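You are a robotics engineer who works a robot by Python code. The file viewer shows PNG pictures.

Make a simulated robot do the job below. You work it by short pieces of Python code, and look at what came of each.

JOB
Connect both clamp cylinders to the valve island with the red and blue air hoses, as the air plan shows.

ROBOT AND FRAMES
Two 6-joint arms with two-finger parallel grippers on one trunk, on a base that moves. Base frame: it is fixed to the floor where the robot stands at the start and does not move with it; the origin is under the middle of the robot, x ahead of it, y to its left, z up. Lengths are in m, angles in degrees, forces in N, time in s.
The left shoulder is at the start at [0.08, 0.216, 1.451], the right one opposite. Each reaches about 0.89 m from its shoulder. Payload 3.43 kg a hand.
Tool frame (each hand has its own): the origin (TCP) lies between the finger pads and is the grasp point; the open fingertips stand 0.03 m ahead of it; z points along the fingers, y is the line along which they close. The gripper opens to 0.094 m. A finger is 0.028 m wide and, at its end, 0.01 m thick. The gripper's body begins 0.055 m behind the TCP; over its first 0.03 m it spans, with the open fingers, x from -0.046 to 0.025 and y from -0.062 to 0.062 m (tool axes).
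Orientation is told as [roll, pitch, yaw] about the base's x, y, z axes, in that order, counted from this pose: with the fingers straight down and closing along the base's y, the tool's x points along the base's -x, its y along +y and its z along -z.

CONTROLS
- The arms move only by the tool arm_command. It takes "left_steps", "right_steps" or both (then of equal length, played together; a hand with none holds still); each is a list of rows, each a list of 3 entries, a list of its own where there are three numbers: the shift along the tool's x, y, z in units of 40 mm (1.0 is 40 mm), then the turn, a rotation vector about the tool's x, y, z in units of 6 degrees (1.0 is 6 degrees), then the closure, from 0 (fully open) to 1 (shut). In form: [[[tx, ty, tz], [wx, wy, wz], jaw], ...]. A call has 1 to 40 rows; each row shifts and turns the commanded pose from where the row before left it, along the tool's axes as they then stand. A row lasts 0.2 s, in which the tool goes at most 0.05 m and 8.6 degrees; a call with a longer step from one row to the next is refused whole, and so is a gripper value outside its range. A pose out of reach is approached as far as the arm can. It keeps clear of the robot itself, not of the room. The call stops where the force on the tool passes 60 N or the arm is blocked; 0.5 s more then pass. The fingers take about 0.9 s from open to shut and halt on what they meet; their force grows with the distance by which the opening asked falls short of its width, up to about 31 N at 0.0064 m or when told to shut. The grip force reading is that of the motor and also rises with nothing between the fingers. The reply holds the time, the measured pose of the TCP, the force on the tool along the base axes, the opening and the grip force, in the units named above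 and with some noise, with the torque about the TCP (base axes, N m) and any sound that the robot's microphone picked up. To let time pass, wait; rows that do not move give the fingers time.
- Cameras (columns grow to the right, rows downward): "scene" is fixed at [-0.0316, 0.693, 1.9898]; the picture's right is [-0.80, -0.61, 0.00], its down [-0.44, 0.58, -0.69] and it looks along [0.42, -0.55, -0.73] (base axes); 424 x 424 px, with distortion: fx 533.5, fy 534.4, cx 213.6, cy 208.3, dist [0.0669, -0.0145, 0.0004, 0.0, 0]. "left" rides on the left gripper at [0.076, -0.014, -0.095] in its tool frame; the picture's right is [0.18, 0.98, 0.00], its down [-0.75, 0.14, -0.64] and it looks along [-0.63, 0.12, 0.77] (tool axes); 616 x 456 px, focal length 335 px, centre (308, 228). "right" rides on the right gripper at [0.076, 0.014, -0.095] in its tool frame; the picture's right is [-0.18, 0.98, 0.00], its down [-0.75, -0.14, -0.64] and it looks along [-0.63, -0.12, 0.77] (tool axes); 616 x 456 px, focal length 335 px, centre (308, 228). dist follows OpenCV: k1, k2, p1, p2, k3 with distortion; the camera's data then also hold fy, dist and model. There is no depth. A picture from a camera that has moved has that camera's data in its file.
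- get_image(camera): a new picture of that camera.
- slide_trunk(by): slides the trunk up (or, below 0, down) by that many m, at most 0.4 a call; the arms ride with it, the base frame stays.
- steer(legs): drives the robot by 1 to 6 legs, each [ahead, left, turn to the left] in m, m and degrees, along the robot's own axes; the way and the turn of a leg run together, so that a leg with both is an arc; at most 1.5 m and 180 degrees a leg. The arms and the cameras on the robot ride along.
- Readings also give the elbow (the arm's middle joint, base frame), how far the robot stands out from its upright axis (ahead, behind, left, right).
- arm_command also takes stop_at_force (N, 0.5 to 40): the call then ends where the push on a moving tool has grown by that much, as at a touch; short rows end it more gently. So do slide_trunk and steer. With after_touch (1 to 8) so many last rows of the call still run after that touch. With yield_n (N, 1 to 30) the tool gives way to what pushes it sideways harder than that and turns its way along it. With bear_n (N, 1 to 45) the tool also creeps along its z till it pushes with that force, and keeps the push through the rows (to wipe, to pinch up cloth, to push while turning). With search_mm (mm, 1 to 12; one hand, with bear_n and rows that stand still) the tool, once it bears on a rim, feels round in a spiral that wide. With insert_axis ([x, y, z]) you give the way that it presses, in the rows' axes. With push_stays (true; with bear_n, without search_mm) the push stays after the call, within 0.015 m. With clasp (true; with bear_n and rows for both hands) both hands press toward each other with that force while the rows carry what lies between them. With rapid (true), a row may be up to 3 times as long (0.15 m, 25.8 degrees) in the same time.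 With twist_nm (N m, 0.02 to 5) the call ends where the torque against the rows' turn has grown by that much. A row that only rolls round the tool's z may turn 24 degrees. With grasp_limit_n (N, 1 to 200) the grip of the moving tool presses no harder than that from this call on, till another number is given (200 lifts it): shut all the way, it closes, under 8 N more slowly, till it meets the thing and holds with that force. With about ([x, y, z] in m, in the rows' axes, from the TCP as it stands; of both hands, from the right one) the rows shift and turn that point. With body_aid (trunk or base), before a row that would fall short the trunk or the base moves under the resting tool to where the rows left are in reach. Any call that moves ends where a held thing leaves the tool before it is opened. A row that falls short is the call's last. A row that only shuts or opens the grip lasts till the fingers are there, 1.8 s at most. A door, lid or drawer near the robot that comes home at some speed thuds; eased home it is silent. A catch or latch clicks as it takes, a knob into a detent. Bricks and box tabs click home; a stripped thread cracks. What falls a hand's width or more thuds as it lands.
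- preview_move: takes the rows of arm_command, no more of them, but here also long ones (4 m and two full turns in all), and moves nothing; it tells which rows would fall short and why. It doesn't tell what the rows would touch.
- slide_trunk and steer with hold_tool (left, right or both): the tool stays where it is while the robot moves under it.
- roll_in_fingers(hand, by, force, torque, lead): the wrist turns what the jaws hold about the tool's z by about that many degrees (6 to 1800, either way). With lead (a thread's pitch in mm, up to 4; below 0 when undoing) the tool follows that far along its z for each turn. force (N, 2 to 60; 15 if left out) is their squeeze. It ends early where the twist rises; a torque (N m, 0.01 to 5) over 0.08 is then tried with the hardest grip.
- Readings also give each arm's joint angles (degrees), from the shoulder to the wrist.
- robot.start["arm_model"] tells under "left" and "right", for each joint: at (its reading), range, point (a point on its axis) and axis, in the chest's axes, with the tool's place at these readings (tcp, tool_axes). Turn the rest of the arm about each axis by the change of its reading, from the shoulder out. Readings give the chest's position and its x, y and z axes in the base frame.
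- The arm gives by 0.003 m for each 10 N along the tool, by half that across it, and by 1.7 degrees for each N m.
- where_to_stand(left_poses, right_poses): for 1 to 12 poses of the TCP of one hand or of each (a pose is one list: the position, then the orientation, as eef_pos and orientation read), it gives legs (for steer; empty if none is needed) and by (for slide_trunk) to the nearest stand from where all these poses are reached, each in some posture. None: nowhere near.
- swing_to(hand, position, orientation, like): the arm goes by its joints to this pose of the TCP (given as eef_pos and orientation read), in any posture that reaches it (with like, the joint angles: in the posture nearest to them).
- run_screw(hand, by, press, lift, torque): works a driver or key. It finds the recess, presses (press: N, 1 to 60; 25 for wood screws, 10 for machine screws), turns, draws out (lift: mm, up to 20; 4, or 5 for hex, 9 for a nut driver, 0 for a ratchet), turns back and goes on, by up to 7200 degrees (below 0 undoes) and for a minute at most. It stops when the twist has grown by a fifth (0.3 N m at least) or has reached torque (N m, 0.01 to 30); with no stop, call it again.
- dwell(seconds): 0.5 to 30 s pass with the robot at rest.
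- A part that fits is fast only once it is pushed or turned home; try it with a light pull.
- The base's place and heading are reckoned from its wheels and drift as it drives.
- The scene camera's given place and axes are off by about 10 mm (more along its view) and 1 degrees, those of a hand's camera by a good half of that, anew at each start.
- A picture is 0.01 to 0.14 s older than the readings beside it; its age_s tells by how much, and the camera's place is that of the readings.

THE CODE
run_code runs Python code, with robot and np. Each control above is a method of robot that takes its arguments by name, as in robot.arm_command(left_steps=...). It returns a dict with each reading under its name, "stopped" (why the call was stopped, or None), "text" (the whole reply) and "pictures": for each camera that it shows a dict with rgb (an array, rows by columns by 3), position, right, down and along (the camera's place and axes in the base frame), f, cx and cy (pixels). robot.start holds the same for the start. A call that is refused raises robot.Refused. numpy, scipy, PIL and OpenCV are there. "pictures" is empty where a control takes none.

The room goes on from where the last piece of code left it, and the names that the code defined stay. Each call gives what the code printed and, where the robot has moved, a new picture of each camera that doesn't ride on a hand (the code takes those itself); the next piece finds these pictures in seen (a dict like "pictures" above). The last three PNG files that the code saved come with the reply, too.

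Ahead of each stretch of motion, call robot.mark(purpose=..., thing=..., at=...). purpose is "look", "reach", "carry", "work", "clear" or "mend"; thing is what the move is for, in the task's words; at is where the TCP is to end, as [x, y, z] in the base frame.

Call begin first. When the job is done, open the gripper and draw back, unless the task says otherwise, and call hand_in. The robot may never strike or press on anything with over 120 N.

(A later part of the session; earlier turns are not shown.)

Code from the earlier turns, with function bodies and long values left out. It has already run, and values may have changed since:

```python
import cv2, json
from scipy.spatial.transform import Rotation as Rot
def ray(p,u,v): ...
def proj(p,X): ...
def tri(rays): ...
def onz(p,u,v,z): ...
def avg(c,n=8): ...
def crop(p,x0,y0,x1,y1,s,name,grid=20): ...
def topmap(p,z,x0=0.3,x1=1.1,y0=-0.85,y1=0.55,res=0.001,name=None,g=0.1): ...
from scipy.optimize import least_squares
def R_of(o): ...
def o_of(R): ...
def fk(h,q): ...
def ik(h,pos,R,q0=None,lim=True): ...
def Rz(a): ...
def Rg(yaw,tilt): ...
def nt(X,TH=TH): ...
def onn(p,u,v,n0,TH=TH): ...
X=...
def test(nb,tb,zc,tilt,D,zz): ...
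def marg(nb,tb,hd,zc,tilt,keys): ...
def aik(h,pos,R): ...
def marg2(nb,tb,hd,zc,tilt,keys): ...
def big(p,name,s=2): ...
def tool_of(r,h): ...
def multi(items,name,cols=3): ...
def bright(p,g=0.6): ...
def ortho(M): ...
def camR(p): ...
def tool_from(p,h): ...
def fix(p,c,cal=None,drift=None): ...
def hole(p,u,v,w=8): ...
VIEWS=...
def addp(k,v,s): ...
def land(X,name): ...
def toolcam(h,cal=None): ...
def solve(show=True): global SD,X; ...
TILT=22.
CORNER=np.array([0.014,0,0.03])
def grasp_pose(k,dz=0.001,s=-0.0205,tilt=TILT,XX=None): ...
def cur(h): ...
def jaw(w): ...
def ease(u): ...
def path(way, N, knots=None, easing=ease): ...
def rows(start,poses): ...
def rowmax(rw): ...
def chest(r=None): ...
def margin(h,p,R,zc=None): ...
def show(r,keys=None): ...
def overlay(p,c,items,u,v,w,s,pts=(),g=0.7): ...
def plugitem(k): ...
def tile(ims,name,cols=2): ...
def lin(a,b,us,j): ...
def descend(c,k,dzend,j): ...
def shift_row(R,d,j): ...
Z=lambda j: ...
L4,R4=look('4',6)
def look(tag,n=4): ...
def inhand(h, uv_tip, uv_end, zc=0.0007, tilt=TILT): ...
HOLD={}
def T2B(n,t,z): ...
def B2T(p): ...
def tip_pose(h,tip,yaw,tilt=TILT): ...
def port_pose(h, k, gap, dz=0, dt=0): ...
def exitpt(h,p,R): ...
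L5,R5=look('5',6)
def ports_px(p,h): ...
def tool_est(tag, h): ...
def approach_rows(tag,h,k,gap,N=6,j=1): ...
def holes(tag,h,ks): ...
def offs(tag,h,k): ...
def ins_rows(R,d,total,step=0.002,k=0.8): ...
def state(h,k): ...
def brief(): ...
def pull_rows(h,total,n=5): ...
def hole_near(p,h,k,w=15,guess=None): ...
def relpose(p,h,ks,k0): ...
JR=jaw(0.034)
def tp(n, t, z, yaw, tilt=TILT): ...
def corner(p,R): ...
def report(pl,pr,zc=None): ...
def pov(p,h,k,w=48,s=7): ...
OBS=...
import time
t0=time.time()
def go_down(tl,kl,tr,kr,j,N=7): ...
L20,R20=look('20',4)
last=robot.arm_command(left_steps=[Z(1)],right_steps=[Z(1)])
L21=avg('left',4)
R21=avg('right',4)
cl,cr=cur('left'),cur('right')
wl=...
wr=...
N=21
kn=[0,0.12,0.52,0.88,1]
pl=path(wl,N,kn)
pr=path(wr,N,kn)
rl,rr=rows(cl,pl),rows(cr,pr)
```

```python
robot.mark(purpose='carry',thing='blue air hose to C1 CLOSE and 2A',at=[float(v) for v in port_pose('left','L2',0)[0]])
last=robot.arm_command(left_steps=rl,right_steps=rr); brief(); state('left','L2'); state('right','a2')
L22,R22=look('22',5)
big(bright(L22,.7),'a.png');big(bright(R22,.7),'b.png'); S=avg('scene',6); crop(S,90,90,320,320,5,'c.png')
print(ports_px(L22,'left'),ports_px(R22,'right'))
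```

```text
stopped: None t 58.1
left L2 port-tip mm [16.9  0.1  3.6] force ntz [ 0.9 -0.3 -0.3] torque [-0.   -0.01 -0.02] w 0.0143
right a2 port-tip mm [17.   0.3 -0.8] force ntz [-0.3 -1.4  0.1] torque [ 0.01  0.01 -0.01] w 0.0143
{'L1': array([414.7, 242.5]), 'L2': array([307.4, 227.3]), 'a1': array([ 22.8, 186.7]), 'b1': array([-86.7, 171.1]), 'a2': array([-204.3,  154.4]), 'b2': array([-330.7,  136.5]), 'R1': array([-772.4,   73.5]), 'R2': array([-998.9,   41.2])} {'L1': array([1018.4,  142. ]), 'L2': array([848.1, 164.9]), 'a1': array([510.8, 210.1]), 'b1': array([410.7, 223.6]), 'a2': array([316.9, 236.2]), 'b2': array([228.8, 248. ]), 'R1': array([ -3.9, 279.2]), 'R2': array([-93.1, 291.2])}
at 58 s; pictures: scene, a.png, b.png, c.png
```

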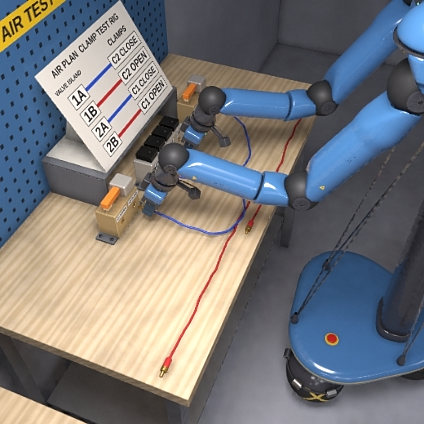

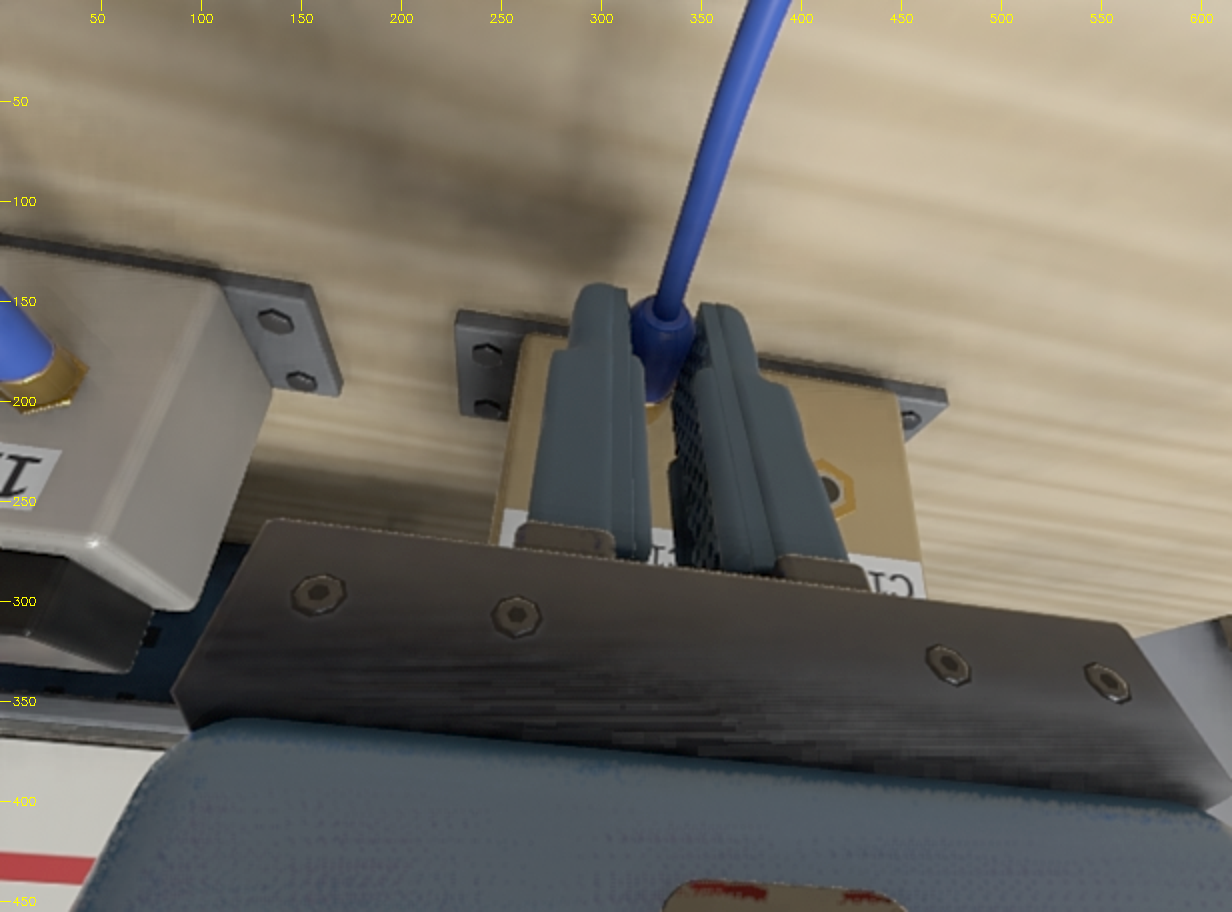

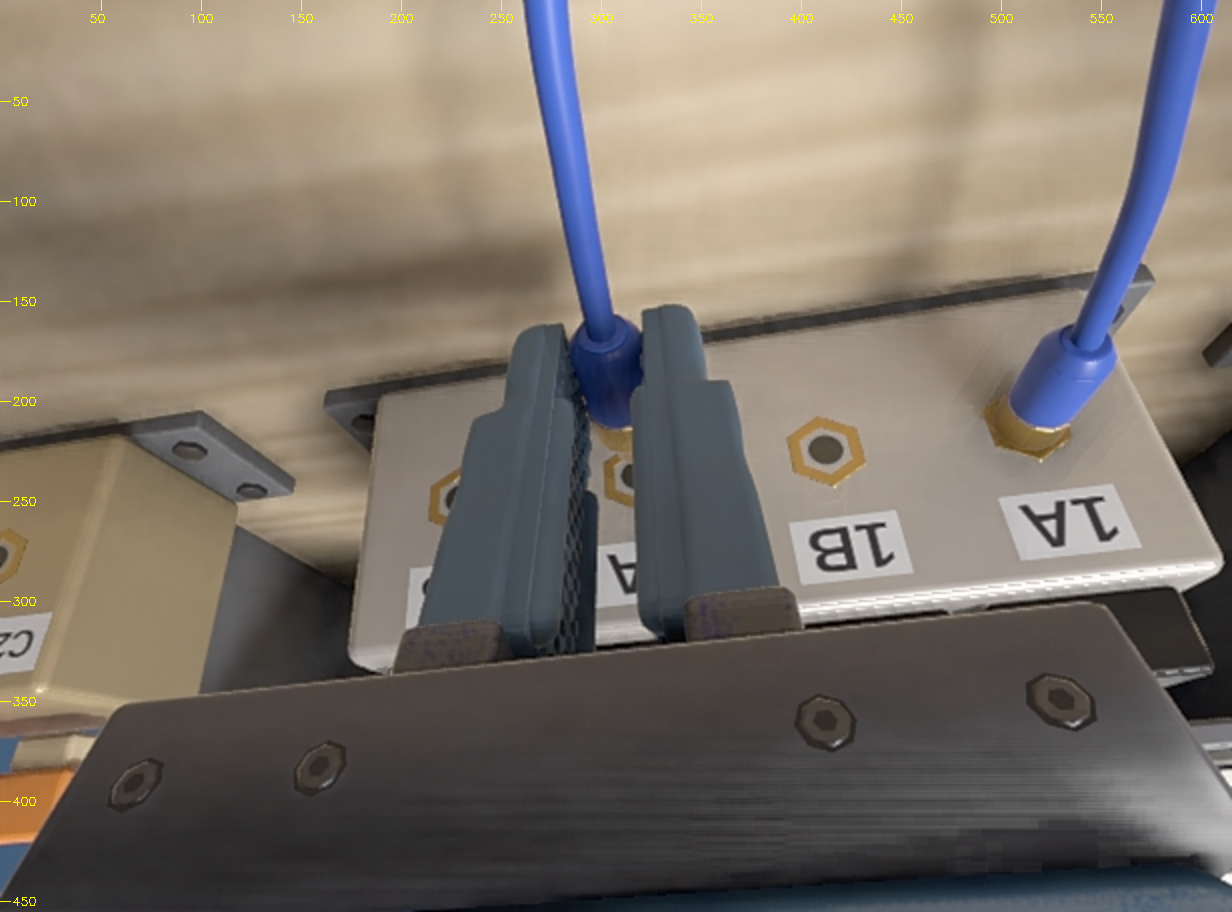

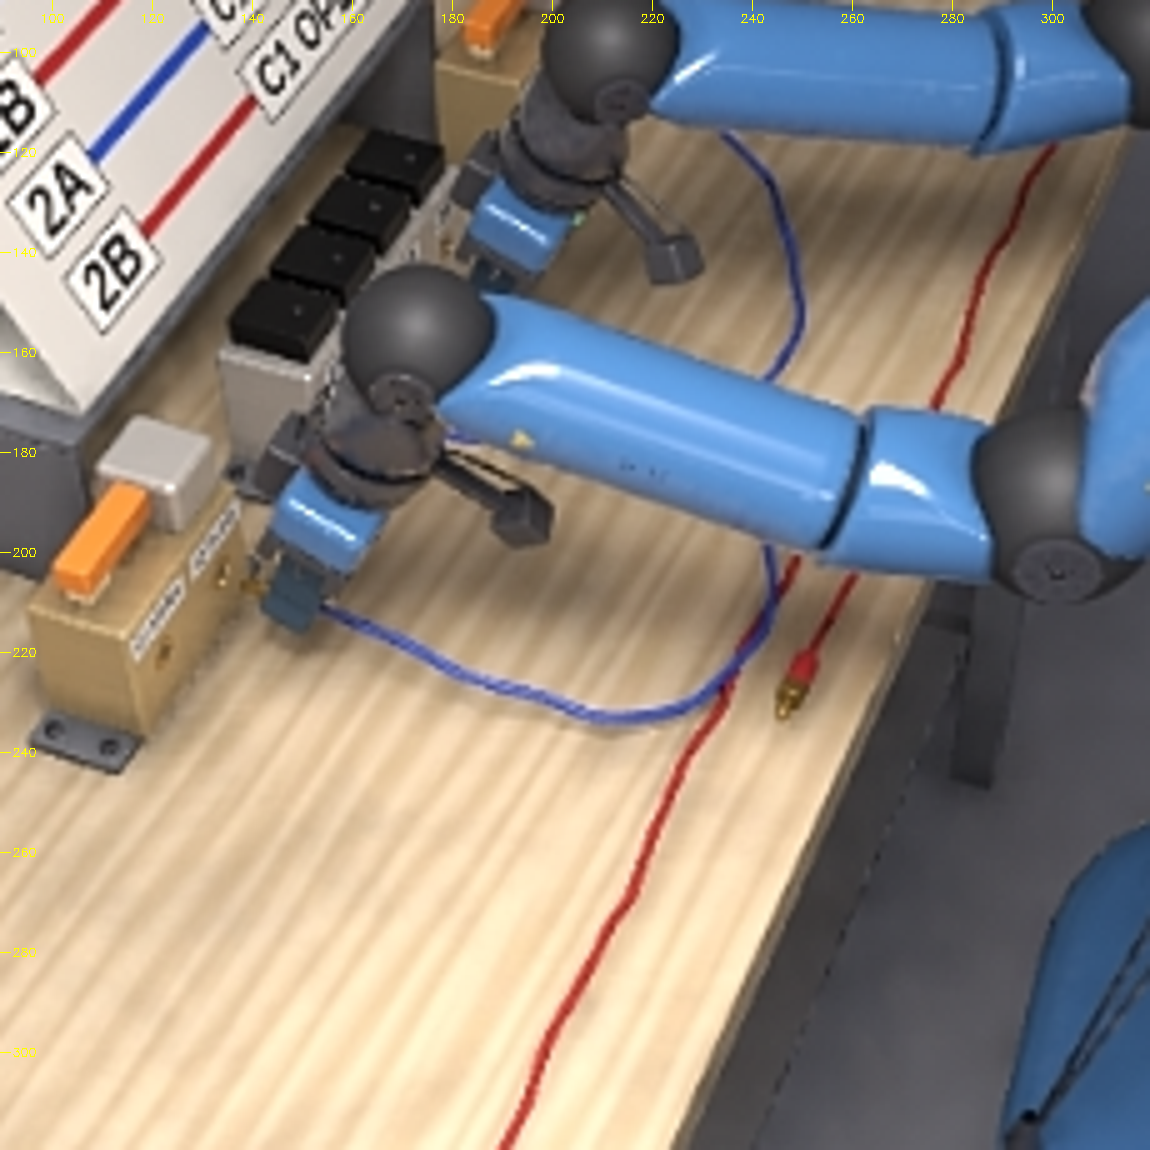

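```python
def port_ov(p,h,k,w=26,s=8,t=None,R=None,g=.55,HR=0.0098):
    q=fix(p,h)
    if t is not None:
        c=toolcam(h); q=dict(q); q['position']=t+R@c['position']; q['right'],q['down'],q['along']=(R@camR(c)).T
    P0=land(X,k); u,v=proj(q,P0)[0]
    x0=int(min(max(u-w,0),616-2*w));y0=int(min(max(v-w,0),456-2*w))
    a=crop(bright(p,g),x0,y0,x0+2*w,y0+2*w,s,None,grid=10)
    th=np.linspace(0,2*np.pi,28,endpoint=False)
    pts=[P0+T2B(0,0.004*np.cos(x),0.004*np.sin(x)) for x in th]
    for z in (proj(q,np.array(pts))-[x0-.5,y0-.5])*s: cv2.circle(a,(int(z[0]),int(z[1])),1,(0,255,0),-1)
    for z in (proj(q,np.array([P0+T2B(0,HR*np.sin(x),HR*np.cos(x)) for x in np.arange(6)*np.pi/3]))-[x0-.5,y0-.5])*s: cv2.drawMarker(a,(int(z[0]),int(z[1])),(255,0,0),cv2.MARKER_CROSS,9,1)
    cv2.putText(a,'%s %.1f %.1f'%(k,u,v),(40,a.shape[0]-8),0,.5,(255,255,255),1)
    return a
t5,R5_=tool_est('L5','left'); t5r,R5r=tool_est('R5','right')
tile([port_ov(L5,'left','L2',t=t5,R=R5_),port_ov(L22,'left','L1'),port_ov(L22,'left','a1'),port_ov(R22,'right','b1'),port_ov(R22,'right','a2'),port_ov(R22,'right','b2'),port_ov(R5,'right','R1',t=t5r,R=R5r),overlay(L22,'left',[],328,180,44,5,g=.45),overlay(R22,'right',[],305,195,44,5,g=.45)],'a.png',3)
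print(hole_near(R22,'right','b1'))
```

```text
(412.43, 224.47)
at 58 s; pictures: a.png
```

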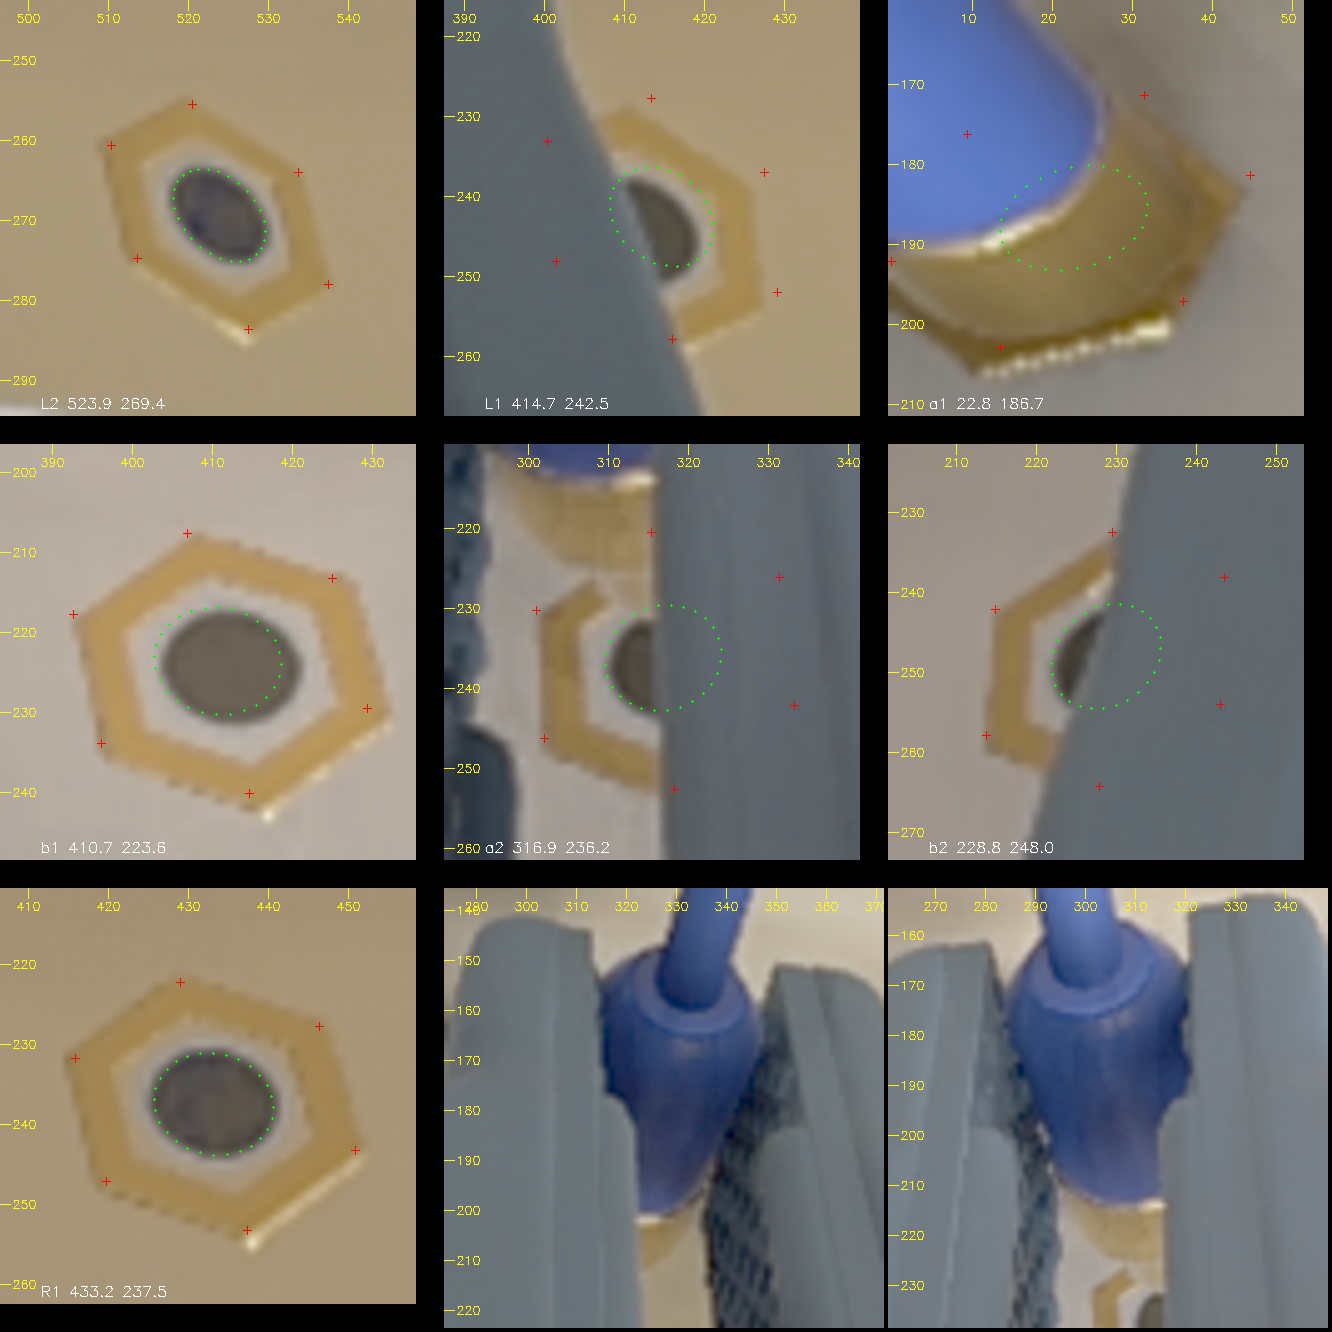

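```python
def rel_uv(p,h,obs,k0):
    c=toolcam(h); t0,R0_=tool_from(p,h)
    def f(x):
        R=Rot.from_rotvec(x[3:]).as_matrix()@R0_; t=t0+x[:3]
        return np.r_[np.concatenate([(proj(c,R.T@(land(X,k)-t))[0]-uv)/.4 for k,uv in obs.items()]),x[:3]/.001,x[3:]/.002]
    x=least_squares(f,np.zeros(6)).x; R=Rot.from_rotvec(x[3:]).as_matrix()@R0_; t=t0+x[:3]
    d=B2T(land(X,k0)-(t+R@HOLD[h])); print(h,k0,'port-tip',(d*1000).round(1),o_of(R).round(2)); return d,R
dl,Rl=rel_uv(L22,'left',{'L1':(412.2,244.3),'a1':(20.4,188.6)},'L2')
dr,Rr=rel_uv(R22,'right',{'b1':(412.4,224.5),'a2':(317.9,237.2),'b2':(229,249)},'a2')
BIAS={'left':np.array([0,0.0003,-0.0004]),'right':np.array([0,0.0003,0.0])}
def cmd(h,rw,**kw):
    global last
    last=robot.arm_command(**{h+'_steps':rw},**kw); brief(); return last
def plug_in(h,k,d,R,thing):
    robot.mark(purpose='work',thing=thing,at=[float(v) for v in port_pose(h,k,-0.0136)[0]])
    d=d-BIAS[h]; tot=d[0]+0.002; n=int(np.ceil(tot/0.004))
    rw=[shift_row(R,T2B(tot/n,d[1]/2*(i<2),d[2]/2*(i<2)),1) for i in range(n)]
    cmd(h,rw,stop_at_force=7); state(h,k)
    if last['stopped']: return None
    cmd(h,ins_rows(R,np.zeros(3),0.0175,step=0.0025),stop_at_force=30); state(h,k)
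    snap='snap' in last['text']; home=avg(h,3); f=-B2T(last[h+'_ft_force'])[0]
    if last['stopped'] or not snap or f<14: return home,None
    cmd(h,pull_rows(h,(f+4.5)*0.00047,4)); state(h,k)
    return home,avg(h,3)
def shift_px(a,b,box):
    x0,y0,x1,y1=box; g=lambda p:cv2.GaussianBlur(p['rgb'].astype(np.float32).mean(2),(0,0),1)
    A=g(a)[y0:y1,x0:x1]; B=g(b)[y0:y1,x0:x1]; W=np.eye(2,3,dtype=np.float32)
    _,W=cv2.findTransformECC(A,B,W,cv2.MOTION_TRANSLATION); return W[:,2].round(2)
res=plug_in('left','L2',dl,Rl,'blue air hose plug into C1 CLOSE')
if res: tile([overlay(p,'left',[],350,205,80,4,g=.5) for p in res if p is not None],'a.png')
```

```text
left L2 port-tip [16.1 -1.2  3.1] [  0.07 -22.18  16.55]
right a2 port-tip [15.5 -0.7  0. ] [ -0.12 -22.13  16.24]
stopped: None t 59.4
left L2 port-tip mm [-1.   1.6 -0. ] force ntz [-2.3 -0.1 -1.4] torque [-0.02  0.08 -0.01] w 0.0143
stopped: None t 61.2
  > heard: snap
left L2 port-tip mm [-11.6   2.1  -0.9] force ntz [-15.5   0.4  -0.2] torque [ 0.02  0.37 -0.07] w 0.0143
stopped: None t 62.4
  > left_mean force: [-0.52, 2.25, -2.0]
  > right_mean force: [0.38, 0.23, -0.1]
left L2 port-tip mm [-11.6   2.   -0.9] force ntz [ 0.9  2.1 -1.4] torque [0.05 0.11 0.02] w 0.0143
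at 62 s; pictures: scene, a.png
```

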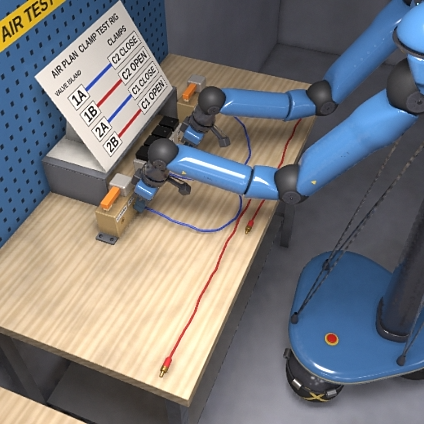

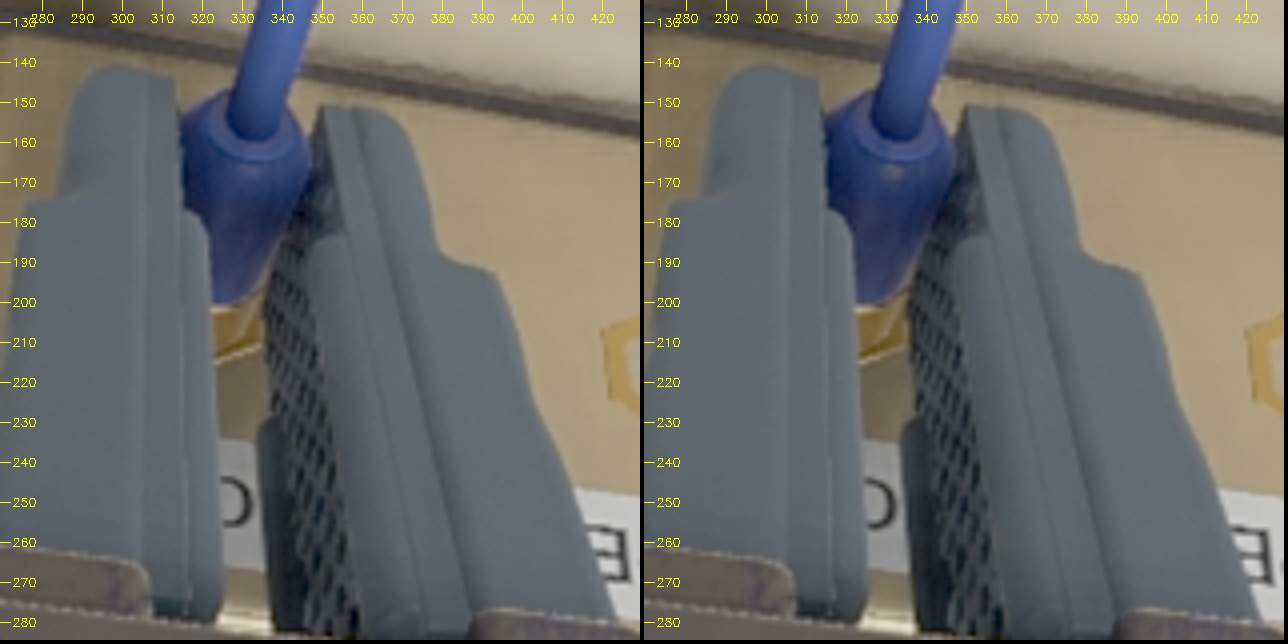

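```python
cmd('left',pull_rows('left',0.003,2)); state('left','L2')
p=avg('left',3); print(shift_px(res[0],p,(405,180,480,260)))
tile([overlay(q,'left',[],350,205,80,4,g=.5) for q in (res[0],p)],'a.png')
```

```text
stopped: None t 63.3
  > left_mean force: [6.55, 4.16, -2.76]
  > right_mean force: [0.1, 0.2, -0.46]
left L2 port-tip mm [-10.6   1.6   0.4] force ntz [ 8.2  2.5 -3.9] torque [ 0.04 -0.1   0.08] w 0.0143
[0.04 0.28]
at 63 s; pictures: scene, a.png
```

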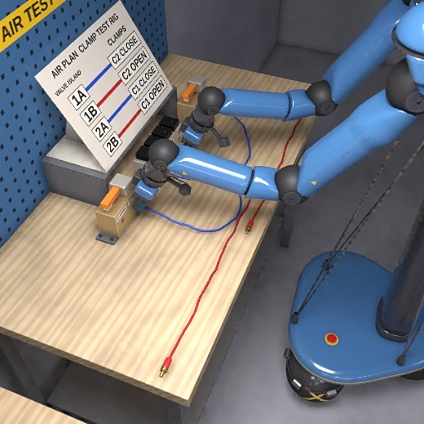

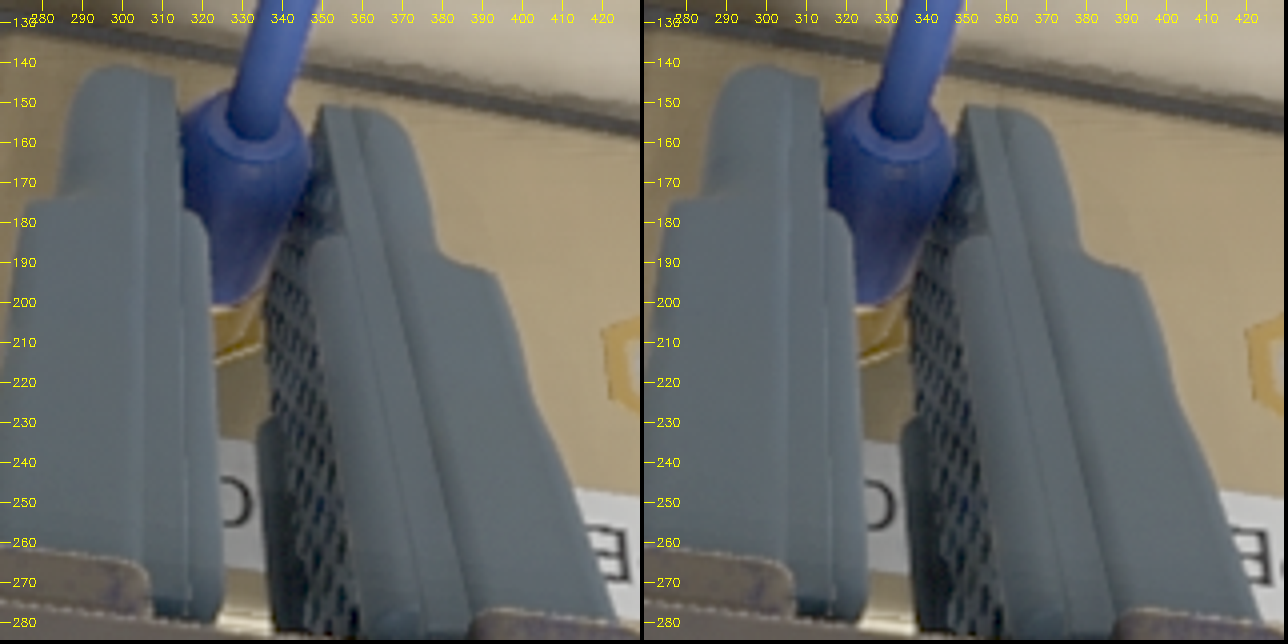

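```python
def release_rows(h,relax,lift=True):
    t,R=tool_of(last,h)
    rw=[shift_row(R,T2B(relax,0,0),1),Z(JR)]
    if lift: rw+=[shift_row(R,T2B(-0.003,0,0.003),JR),shift_row(R,T2B(-0.005,0,0.007),JR),shift_row(R,T2B(-0.005,0,0.009),JR)]
    return rw
robot.mark(purpose='clear',thing='blue air hose at C1 CLOSE',at=[float(v) for v in port_pose('left','L2',0,dz=0.02)[0]])
cmd('left',release_rows('left',0.003)); print(last['left_width'])
L23=avg('left',3); R23=avg('right',4); b1=np.array(hole_near(R23,'right','b1')); print(b1)
sh=b1-(412.4,224.5)
dr,Rr=rel_uv(R23,'right',{'b1':b1,'a2':sh+(317.9,237.2),'b2':sh+(229,249)},'a2')
def plug_in(h,k,d,R,thing,comp=0.00052):
    robot.mark(purpose='work',thing=thing,at=[float(v) for v in port_pose(h,k,-0.0136)[0]])
    d=d-BIAS[h]; tot=d[0]+0.002; n=int(np.ceil(tot/0.004))
    rw=[shift_row(R,T2B(tot/n,d[1]/2*(i<2),d[2]/2*(i<2)),1) for i in range(n)]
    cmd(h,rw,stop_at_force=7); state(h,k)
    if last['stopped']: return None
    cmd(h,ins_rows(R,np.zeros(3),0.0175,step=0.0025),stop_at_force=30); state(h,k)
    snap='snap' in last['text']; home=avg(h,3); f=-B2T(last[h+'_ft_force'])[0]
    if last['stopped'] or not snap or f<14: return home,None
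    cmd(h,pull_rows(h,0.0115,4)); state(h,k)
    return home,avg(h,3)
res=plug_in('right','a2',dr,Rr,'blue air hose plug into 2A')
ims=[overlay(L23,'left',[],320,185,80,4,g=.6)]
if res:
    ims+=[overlay(p,'right',[],360,205,80,4,g=.5) for p in res if p is not None]
    if res[1] is not None: print(shift_px(res[0],res[1],(385,170,470,280)))
tile(ims,'a.png')
```

```text
stopped: None t 65.1
0.0344
[412.72 224.8 ]
right a2 port-tip [15.5 -0.6  0.2] [ -0.13 -22.14  16.23]
stopped: None t 66.5
right a2 port-tip mm [-0.4  0.4  0.8] force ntz [-4.   0.  -1.7] torque [-0.07  0.12 -0.03] w 0.0143
stopped: None t 68.3
  > heard: snap
right a2 port-tip mm [-11.8   0.1   0.1] force ntz [-15.6  -0.8  -0.3] torque [-0.07  0.32 -0.01] w 0.0143
stopped: None t 69.5
  > left_mean force: [-0.35, -0.14, 0.25]
  > right_mean force: [3.53, 0.82, -1.78]
right a2 port-tip mm [-11.8   0.2  -0.1] force ntz [ 4.5  0.  -2.7] torque [-0.01  0.   -0.02] w 0.0143
[0.06 0.05]
at 70 s; pictures: scene, a.png
```

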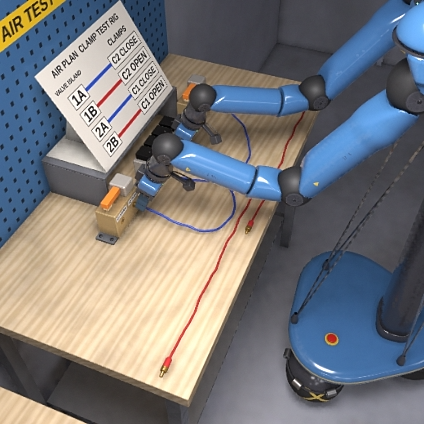

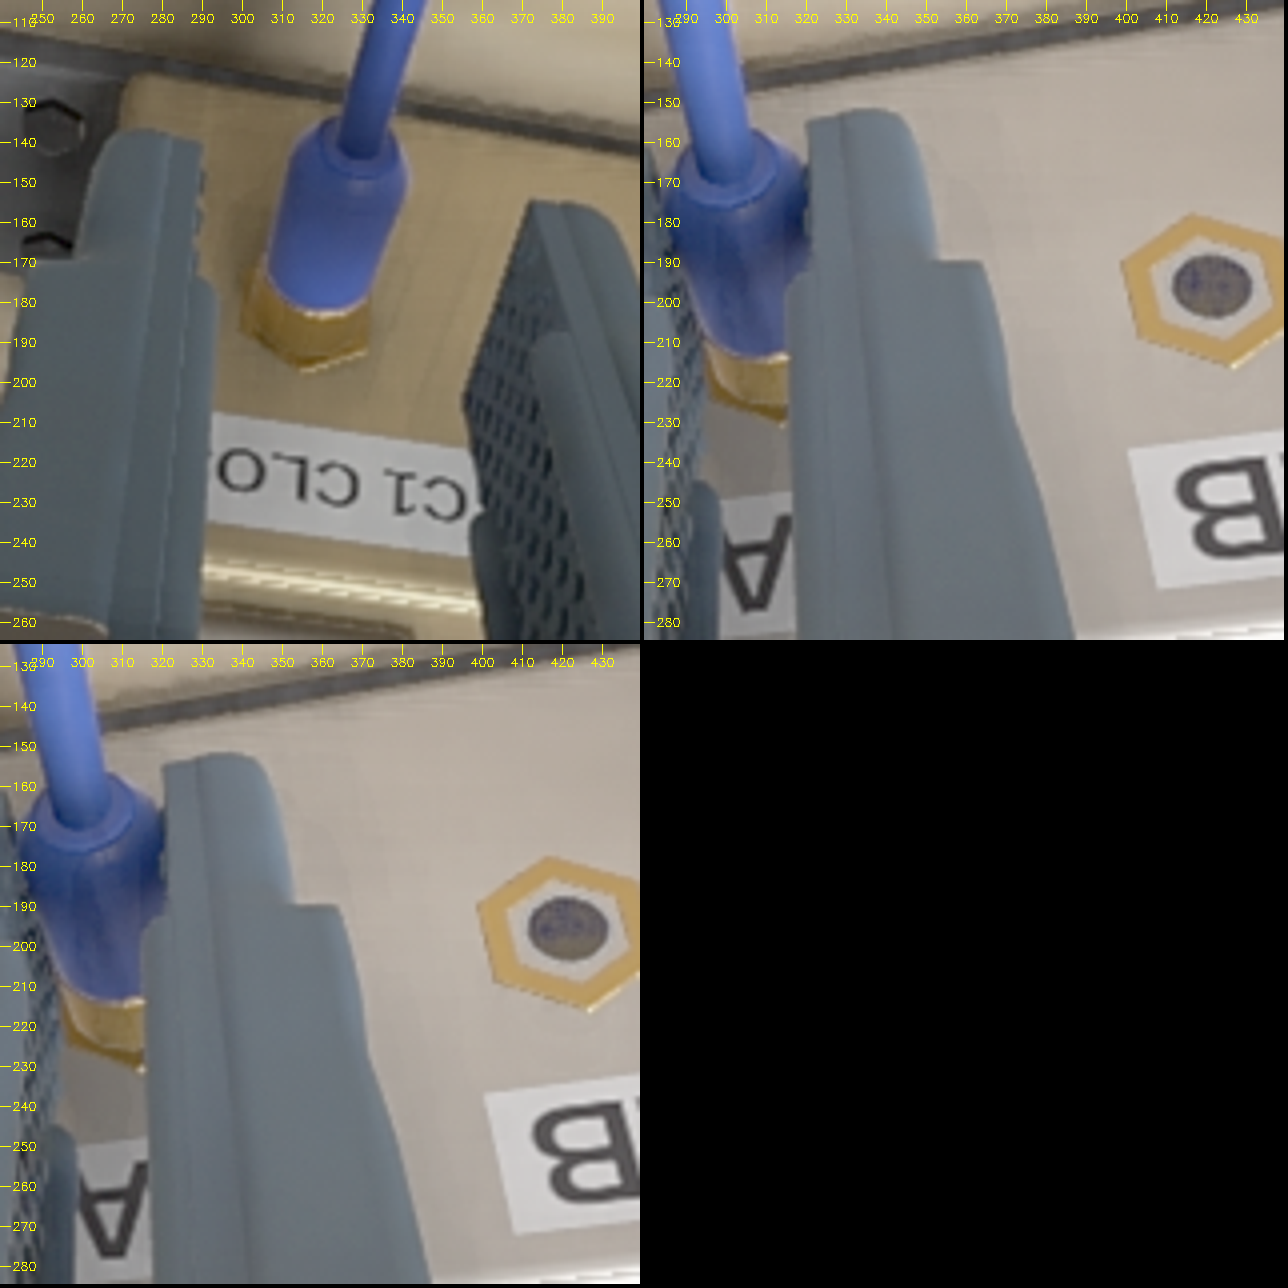

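```python
robot.mark(purpose='clear',thing='blue air hose at 2A',at=[float(v) for v in port_pose('right','a2',0,dz=0.115)[0]])
cmd('right',release_rows('right',0.002)); print(last['right_width'])
R24=avg('right',3)
last=robot.slide_trunk(by=0.095); brief(); print(last['chest position'])
L25=avg('left',3);R25=avg('right',3); S=avg('scene',8)
tile([overlay(R24,'right',[],305,195,80,4,g=.6),overlay(L25,'left',[],308,114,110,3,g=.7)],'a.png')
crop(S,90,90,320,390,4,'b.png')
cl,cr=cur('left'),cur('right'); print(corner(*cl),corner(*cr))
for k in ['RAl','RAr','RBl','RBr']:
    print(k,B2T(land(X,k+'.mid')),X[k][2]-X['TH'][0],proj(fix(S,'scene'),[land(X,k+'.tip'),land(X,k+'.end')]).round(1).tolist())
tile([pov(S,'scene',k,14,12) for k in ['RAl','RAr','RBl','RBr']],'c.png',4)
```

```text
stopped: None t 71.3
0.0343
stopped: None t 73.0
[0.2176, -0.4789, 1.4655]
[ 0.7078 -0.1814  1.0173] [ 0.7076 -0.4294  1.0153]
RAl [0.4794 0.2025 0.8678] 91.58355869973971 [[159.6, 374.6], [168.1, 356.3]]
RAr [ 0.4731 -0.423   0.8678] -89.06643526209824 [[259.0, 179.0], [254.3, 189.1]]
RBl [ 0.4402 -0.2532  0.8678] 89.10568354421926 [[245.7, 232.0], [251.5, 220.4]]
RBr [ 0.4391 -0.8776  0.8678] -89.07820799497053 [[310.1, 97.3], [306.8, 104.7]]
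at 73 s; pictures: scene, a.png, b.png, c.png
```

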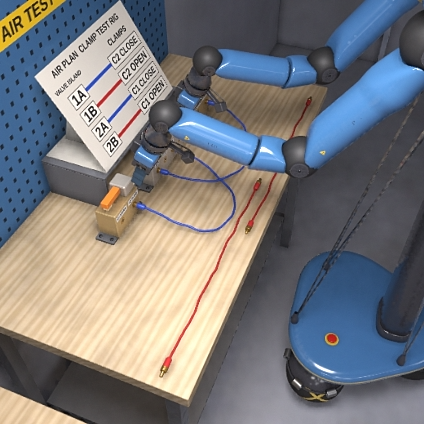

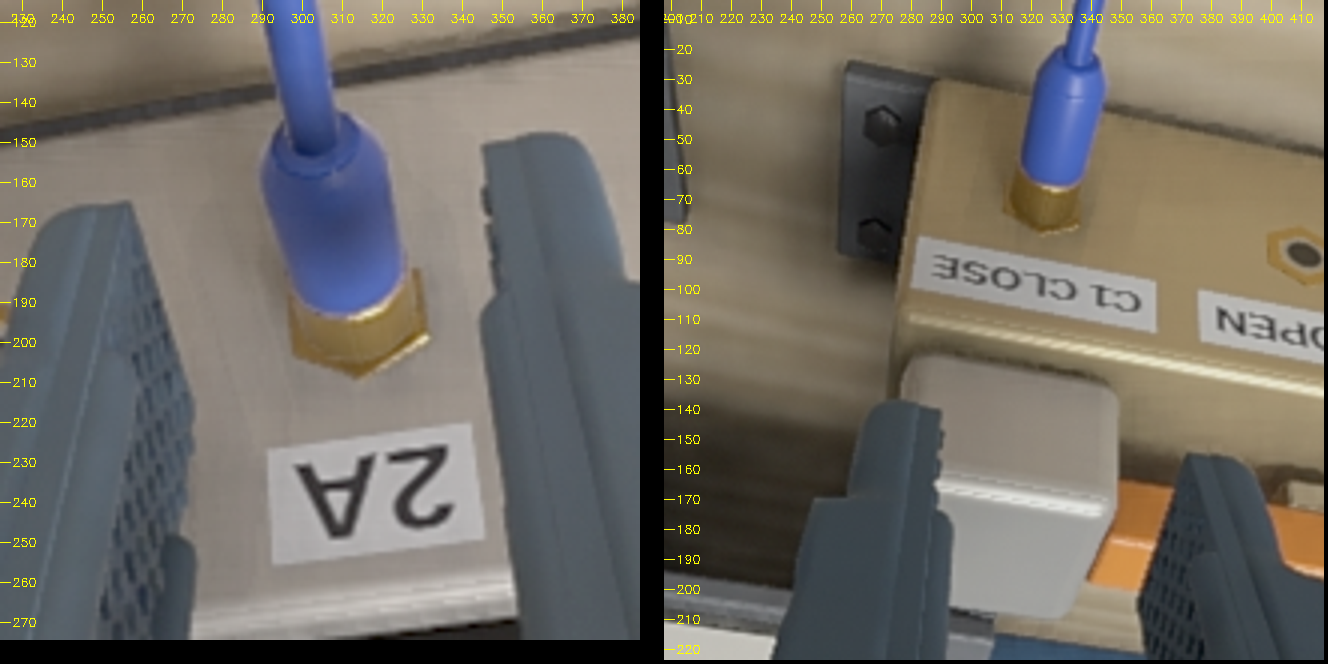

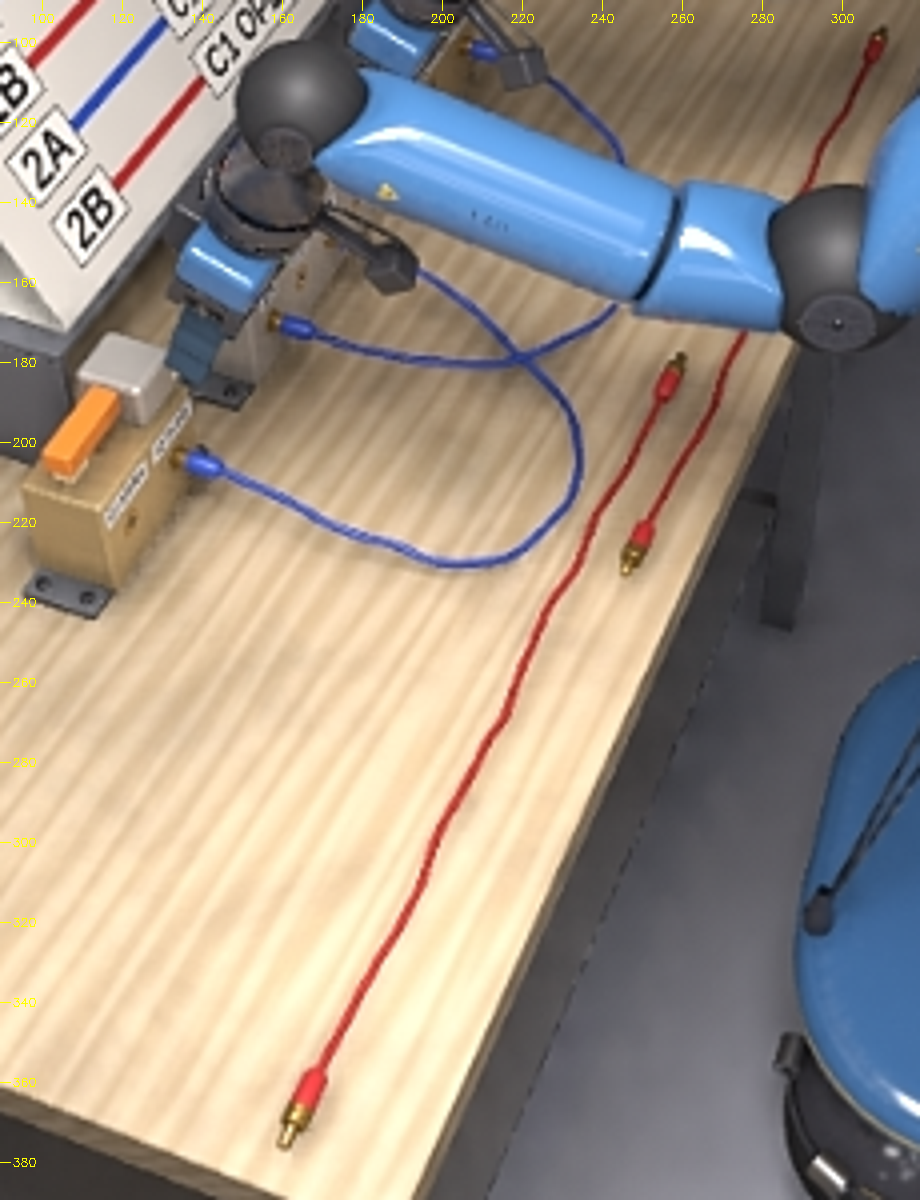

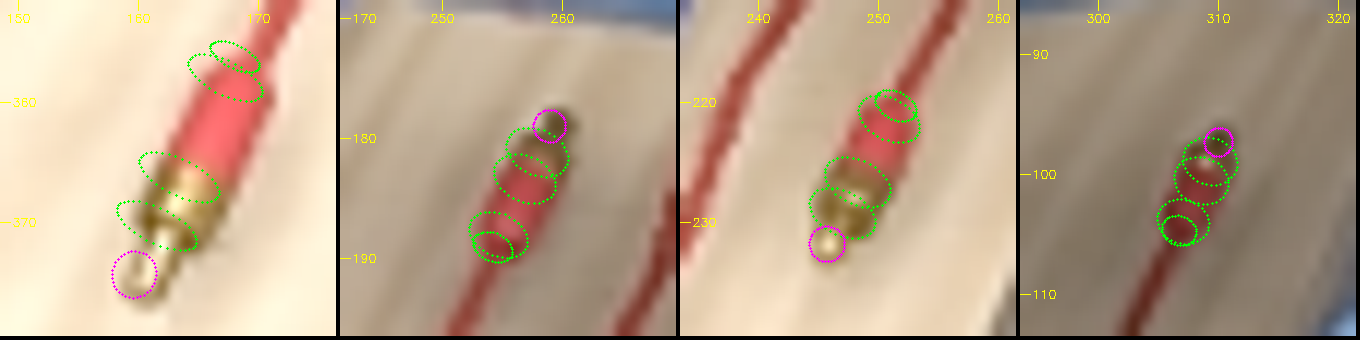

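```python
JN=jaw(0.027)
gl,gr=grasp_pose('RAl',dz=0.035),grasp_pose('RAr',dz=0.035)
N=17
pl=path([(*cl,JR),(*tp(0.585,-0.02,0.965,48),JR),(*gl,JR)],N,[0,0.5,1])
pr=path([(*cr,JR),(*tp(0.57,-0.43,0.96,-42),JN),(*gr,JN)],N,[0,0.5,1])
rl,rr=rows(cl,pl),rows(cr,pr); print(rowmax(rl),rowmax(rr)); report(pl,pr)
pv=robot.preview_move(left_steps=rl,right_steps=rr)['text']; print(pv)
assert pv.startswith('every row') and max(rowmax(rl)[1],rowmax(rr)[1])<8.6
robot.mark(purpose='reach',thing='red air hose, both plugs',at=[float(v) for v in grasp_pose('RAl')[0]])
last=robot.arm_command(left_steps=rl,right_steps=rr); brief()
L26,R26=look('26',4)
print(corner(*cur('left')),corner(*cur('right')))
tile([pov(L26,'left','RAl',56,6),pov(R26,'right','RAr',56,6)],'a.png'); big(R26,'b.png')
```

```text
(np.float64(0.0364), np.float64(7.41)) (np.float64(0.022), np.float64(7.23))
[ 0.702 -0.175  1.015] 2 (0.128, 89.1) | [ 0.701 -0.43   1.013] -2 (0.094, 88.2)
[ 0.693 -0.165  1.012] 6 (0.134, 89.2) | [ 0.689 -0.431  1.009] -5 (0.099, 89.3)
[ 0.68  -0.15   1.008] 11 (0.14, 89.2) | [ 0.675 -0.432  1.004] -9 (0.106, 90.9)
[ 0.666 -0.133  1.002] 16 (0.146, 89.1) | [ 0.658 -0.434  0.998] -13 (0.112, 92.6)
[ 0.649 -0.112  0.995] 23 (0.15, 88.8) | [ 0.638 -0.435  0.991] -19 (0.118, 94.6)
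[ 0.631 -0.088  0.988] 30 (0.153, 88.3) | [ 0.618 -0.436  0.983] -25 (0.122, 96.7)
[ 0.613 -0.062  0.979] 37 (0.153, 87.6) | [ 0.598 -0.435  0.974] -31 (0.124, 98.8)
[ 0.594 -0.034  0.97 ] 44 (0.15, 86.6) | [ 0.579 -0.432  0.965] -38 (0.122, 100.8)
[ 0.576 -0.005  0.96 ] 52 (0.144, 85.4) | [ 0.561 -0.428  0.955] -46 (0.117, 102.6)
[0.558 0.024 0.95 ] 59 (0.135, 83.9) | [ 0.544 -0.423  0.945] -53 (0.111, 104.3)
[0.541 0.054 0.94 ] 66 (0.123, 82.2) | [ 0.528 -0.419  0.936] -60 (0.104, 105.7)
[0.526 0.084 0.93 ] 72 (0.109, 80.2) | [ 0.514 -0.414  0.926] -67 (0.097, 106.8)
[0.512 0.111 0.92 ] 78 (0.093, 78.0) | [ 0.501 -0.411  0.917] -73 (0.091, 107.5)
[0.501 0.136 0.911] 83 (0.078, 75.8) | [ 0.491 -0.408  0.91 ] -79 (0.085, 108.0)
[0.491 0.156 0.904] 87 (0.064, 73.6) | [ 0.483 -0.405  0.903] -83 (0.081, 108.1)
[0.484 0.172 0.898] 90 (0.053, 71.7) | [ 0.476 -0.404  0.898] -87 (0.077, 108.1)
[0.48  0.182 0.895] 92 (0.046, 70.3) | [ 0.473 -0.402  0.895] -89 (0.075, 108.1)
every row is in reach
stopped: None t 76.8
[0.4794 0.1822 0.8976] [ 0.471  -0.4029  0.8949]
at 77 s; pictures: scene, a.png, b.png
```

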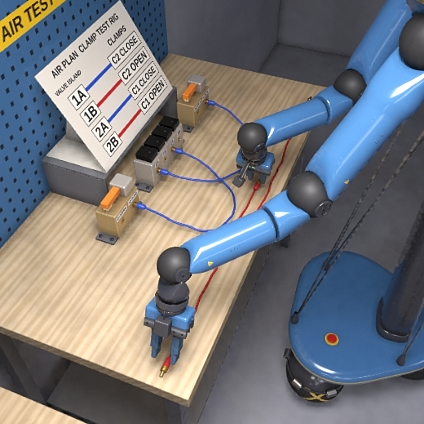

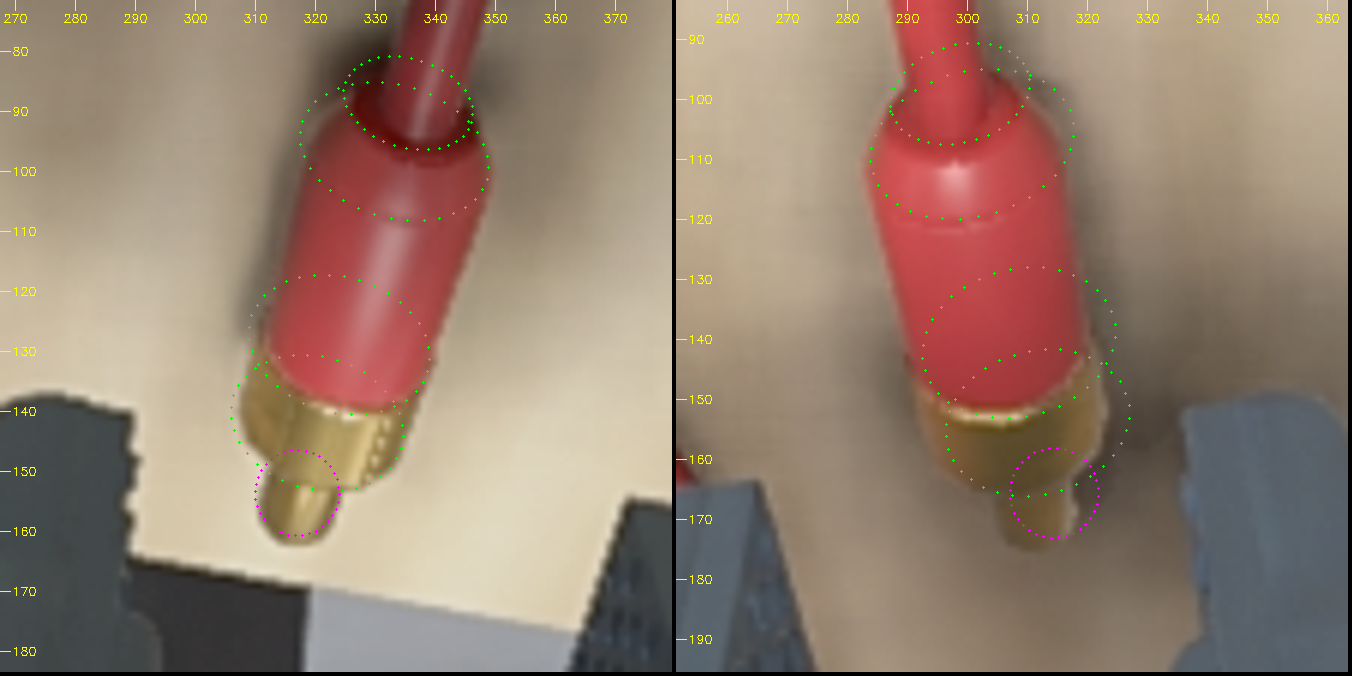

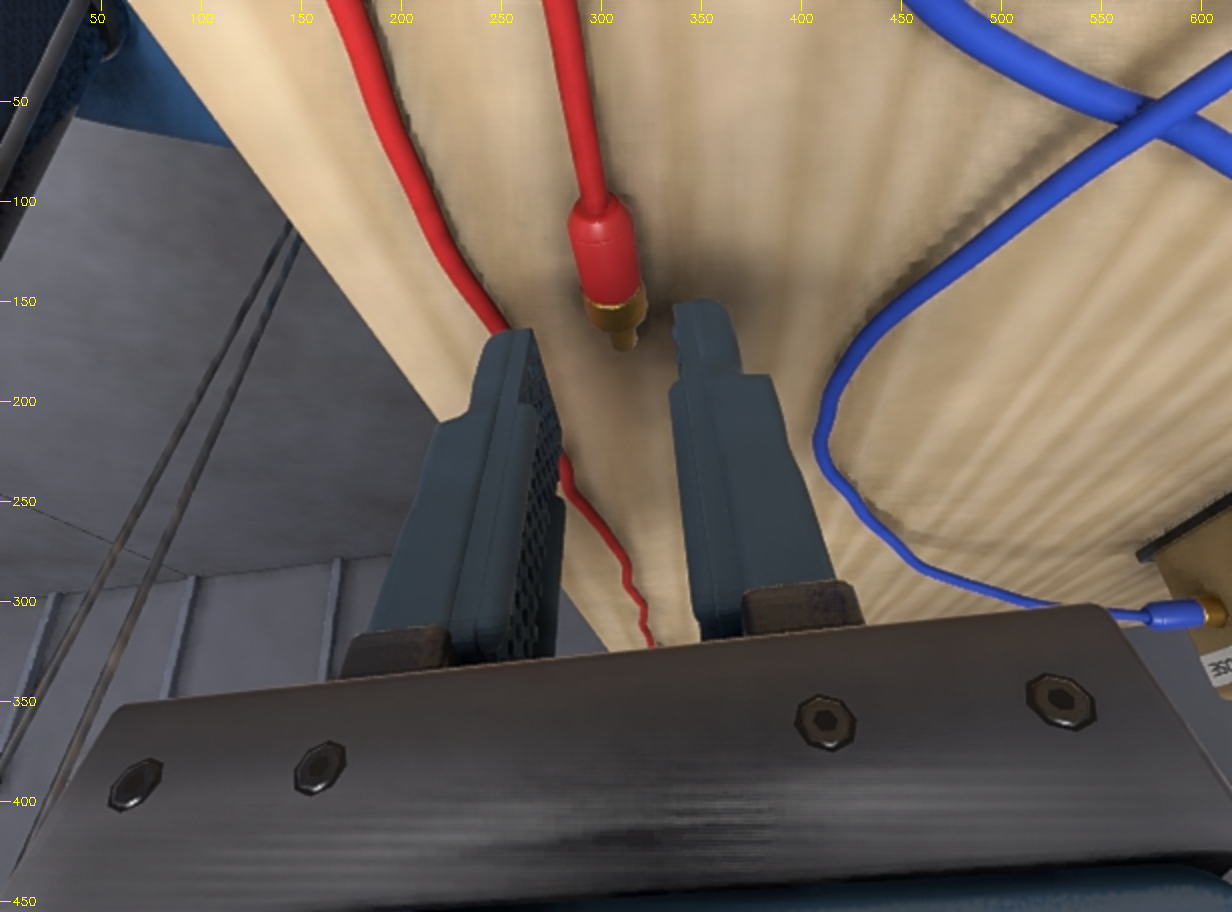

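```python
def plug_from(tag,h,k,tip,end):
    q=fix(VIEWS[tag][0],h); z=X['zt'][0]+X['plug'][2]
    a,b=onz(q,*tip,z),onz(q,*end,z); d=a-b; L=np.linalg.norm(d); mid=(a+b)/2+d/L*(X['plug'][1]-X['plug'][0])/2
    new=np.array([mid[0],mid[1],np.degrees(np.arctan2(d[1],d[0]))]); print(k,'len',round(L,4),'change',(new-X[k]).round(4)); X[k]=new; X['v_'+tag]=np.zeros(6)
plug_from('L26','left','RAl',(317.2,155.7),(336.7,90.3)); plug_from('R26','right','RAr',(311.5,169),(297.3,101.5))
q=fix(R26,'right'); print('other red hose',[B2T(onz(q,*uv,0.863)).round(3) for uv in[(205,90),(222,128),(248,163)]])
rl,rr=go_down('L26','RAl','R26','RAr',JR); rr=[[a,b,JN] for a,b,c in rr]
last=robot.arm_command(left_steps=rl,right_steps=rr); brief()
print(last['left_ft_force'],last['right_ft_force'])
L27=avg('left',4);R27=avg('right',4)
print(corner(*cur('left')),corner(*cur('right')))
tile([overlay(L27,'left',[],322,190,56,6,g=.6),overlay(R27,'right',[],305,195,56,6,g=.6)],'a.png')
```

```text
RAl len 0.0464 change [-0.0008  0.0007 -0.3667]
RAr len 0.0467 change [-0.001  -0.0018 -1.4412]
other red hose [array([ 0.434, -0.389,  0.863]), array([ 0.433, -0.411,  0.863]), array([ 0.438, -0.438,  0.863])]
left move [ -0.2   0.3 -36.8] yaw -0.1
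right move [  0.9  -0.5 -34.1] yaw -1.3
stopped: None t 78.4
[-0.5, -0.1, 1.0] [-0.5, 0.5, 0.9]
[0.4782 0.1823 0.8591] [ 0.4725 -0.4039  0.8616]
at 78 s; pictures: scene, a.png
```

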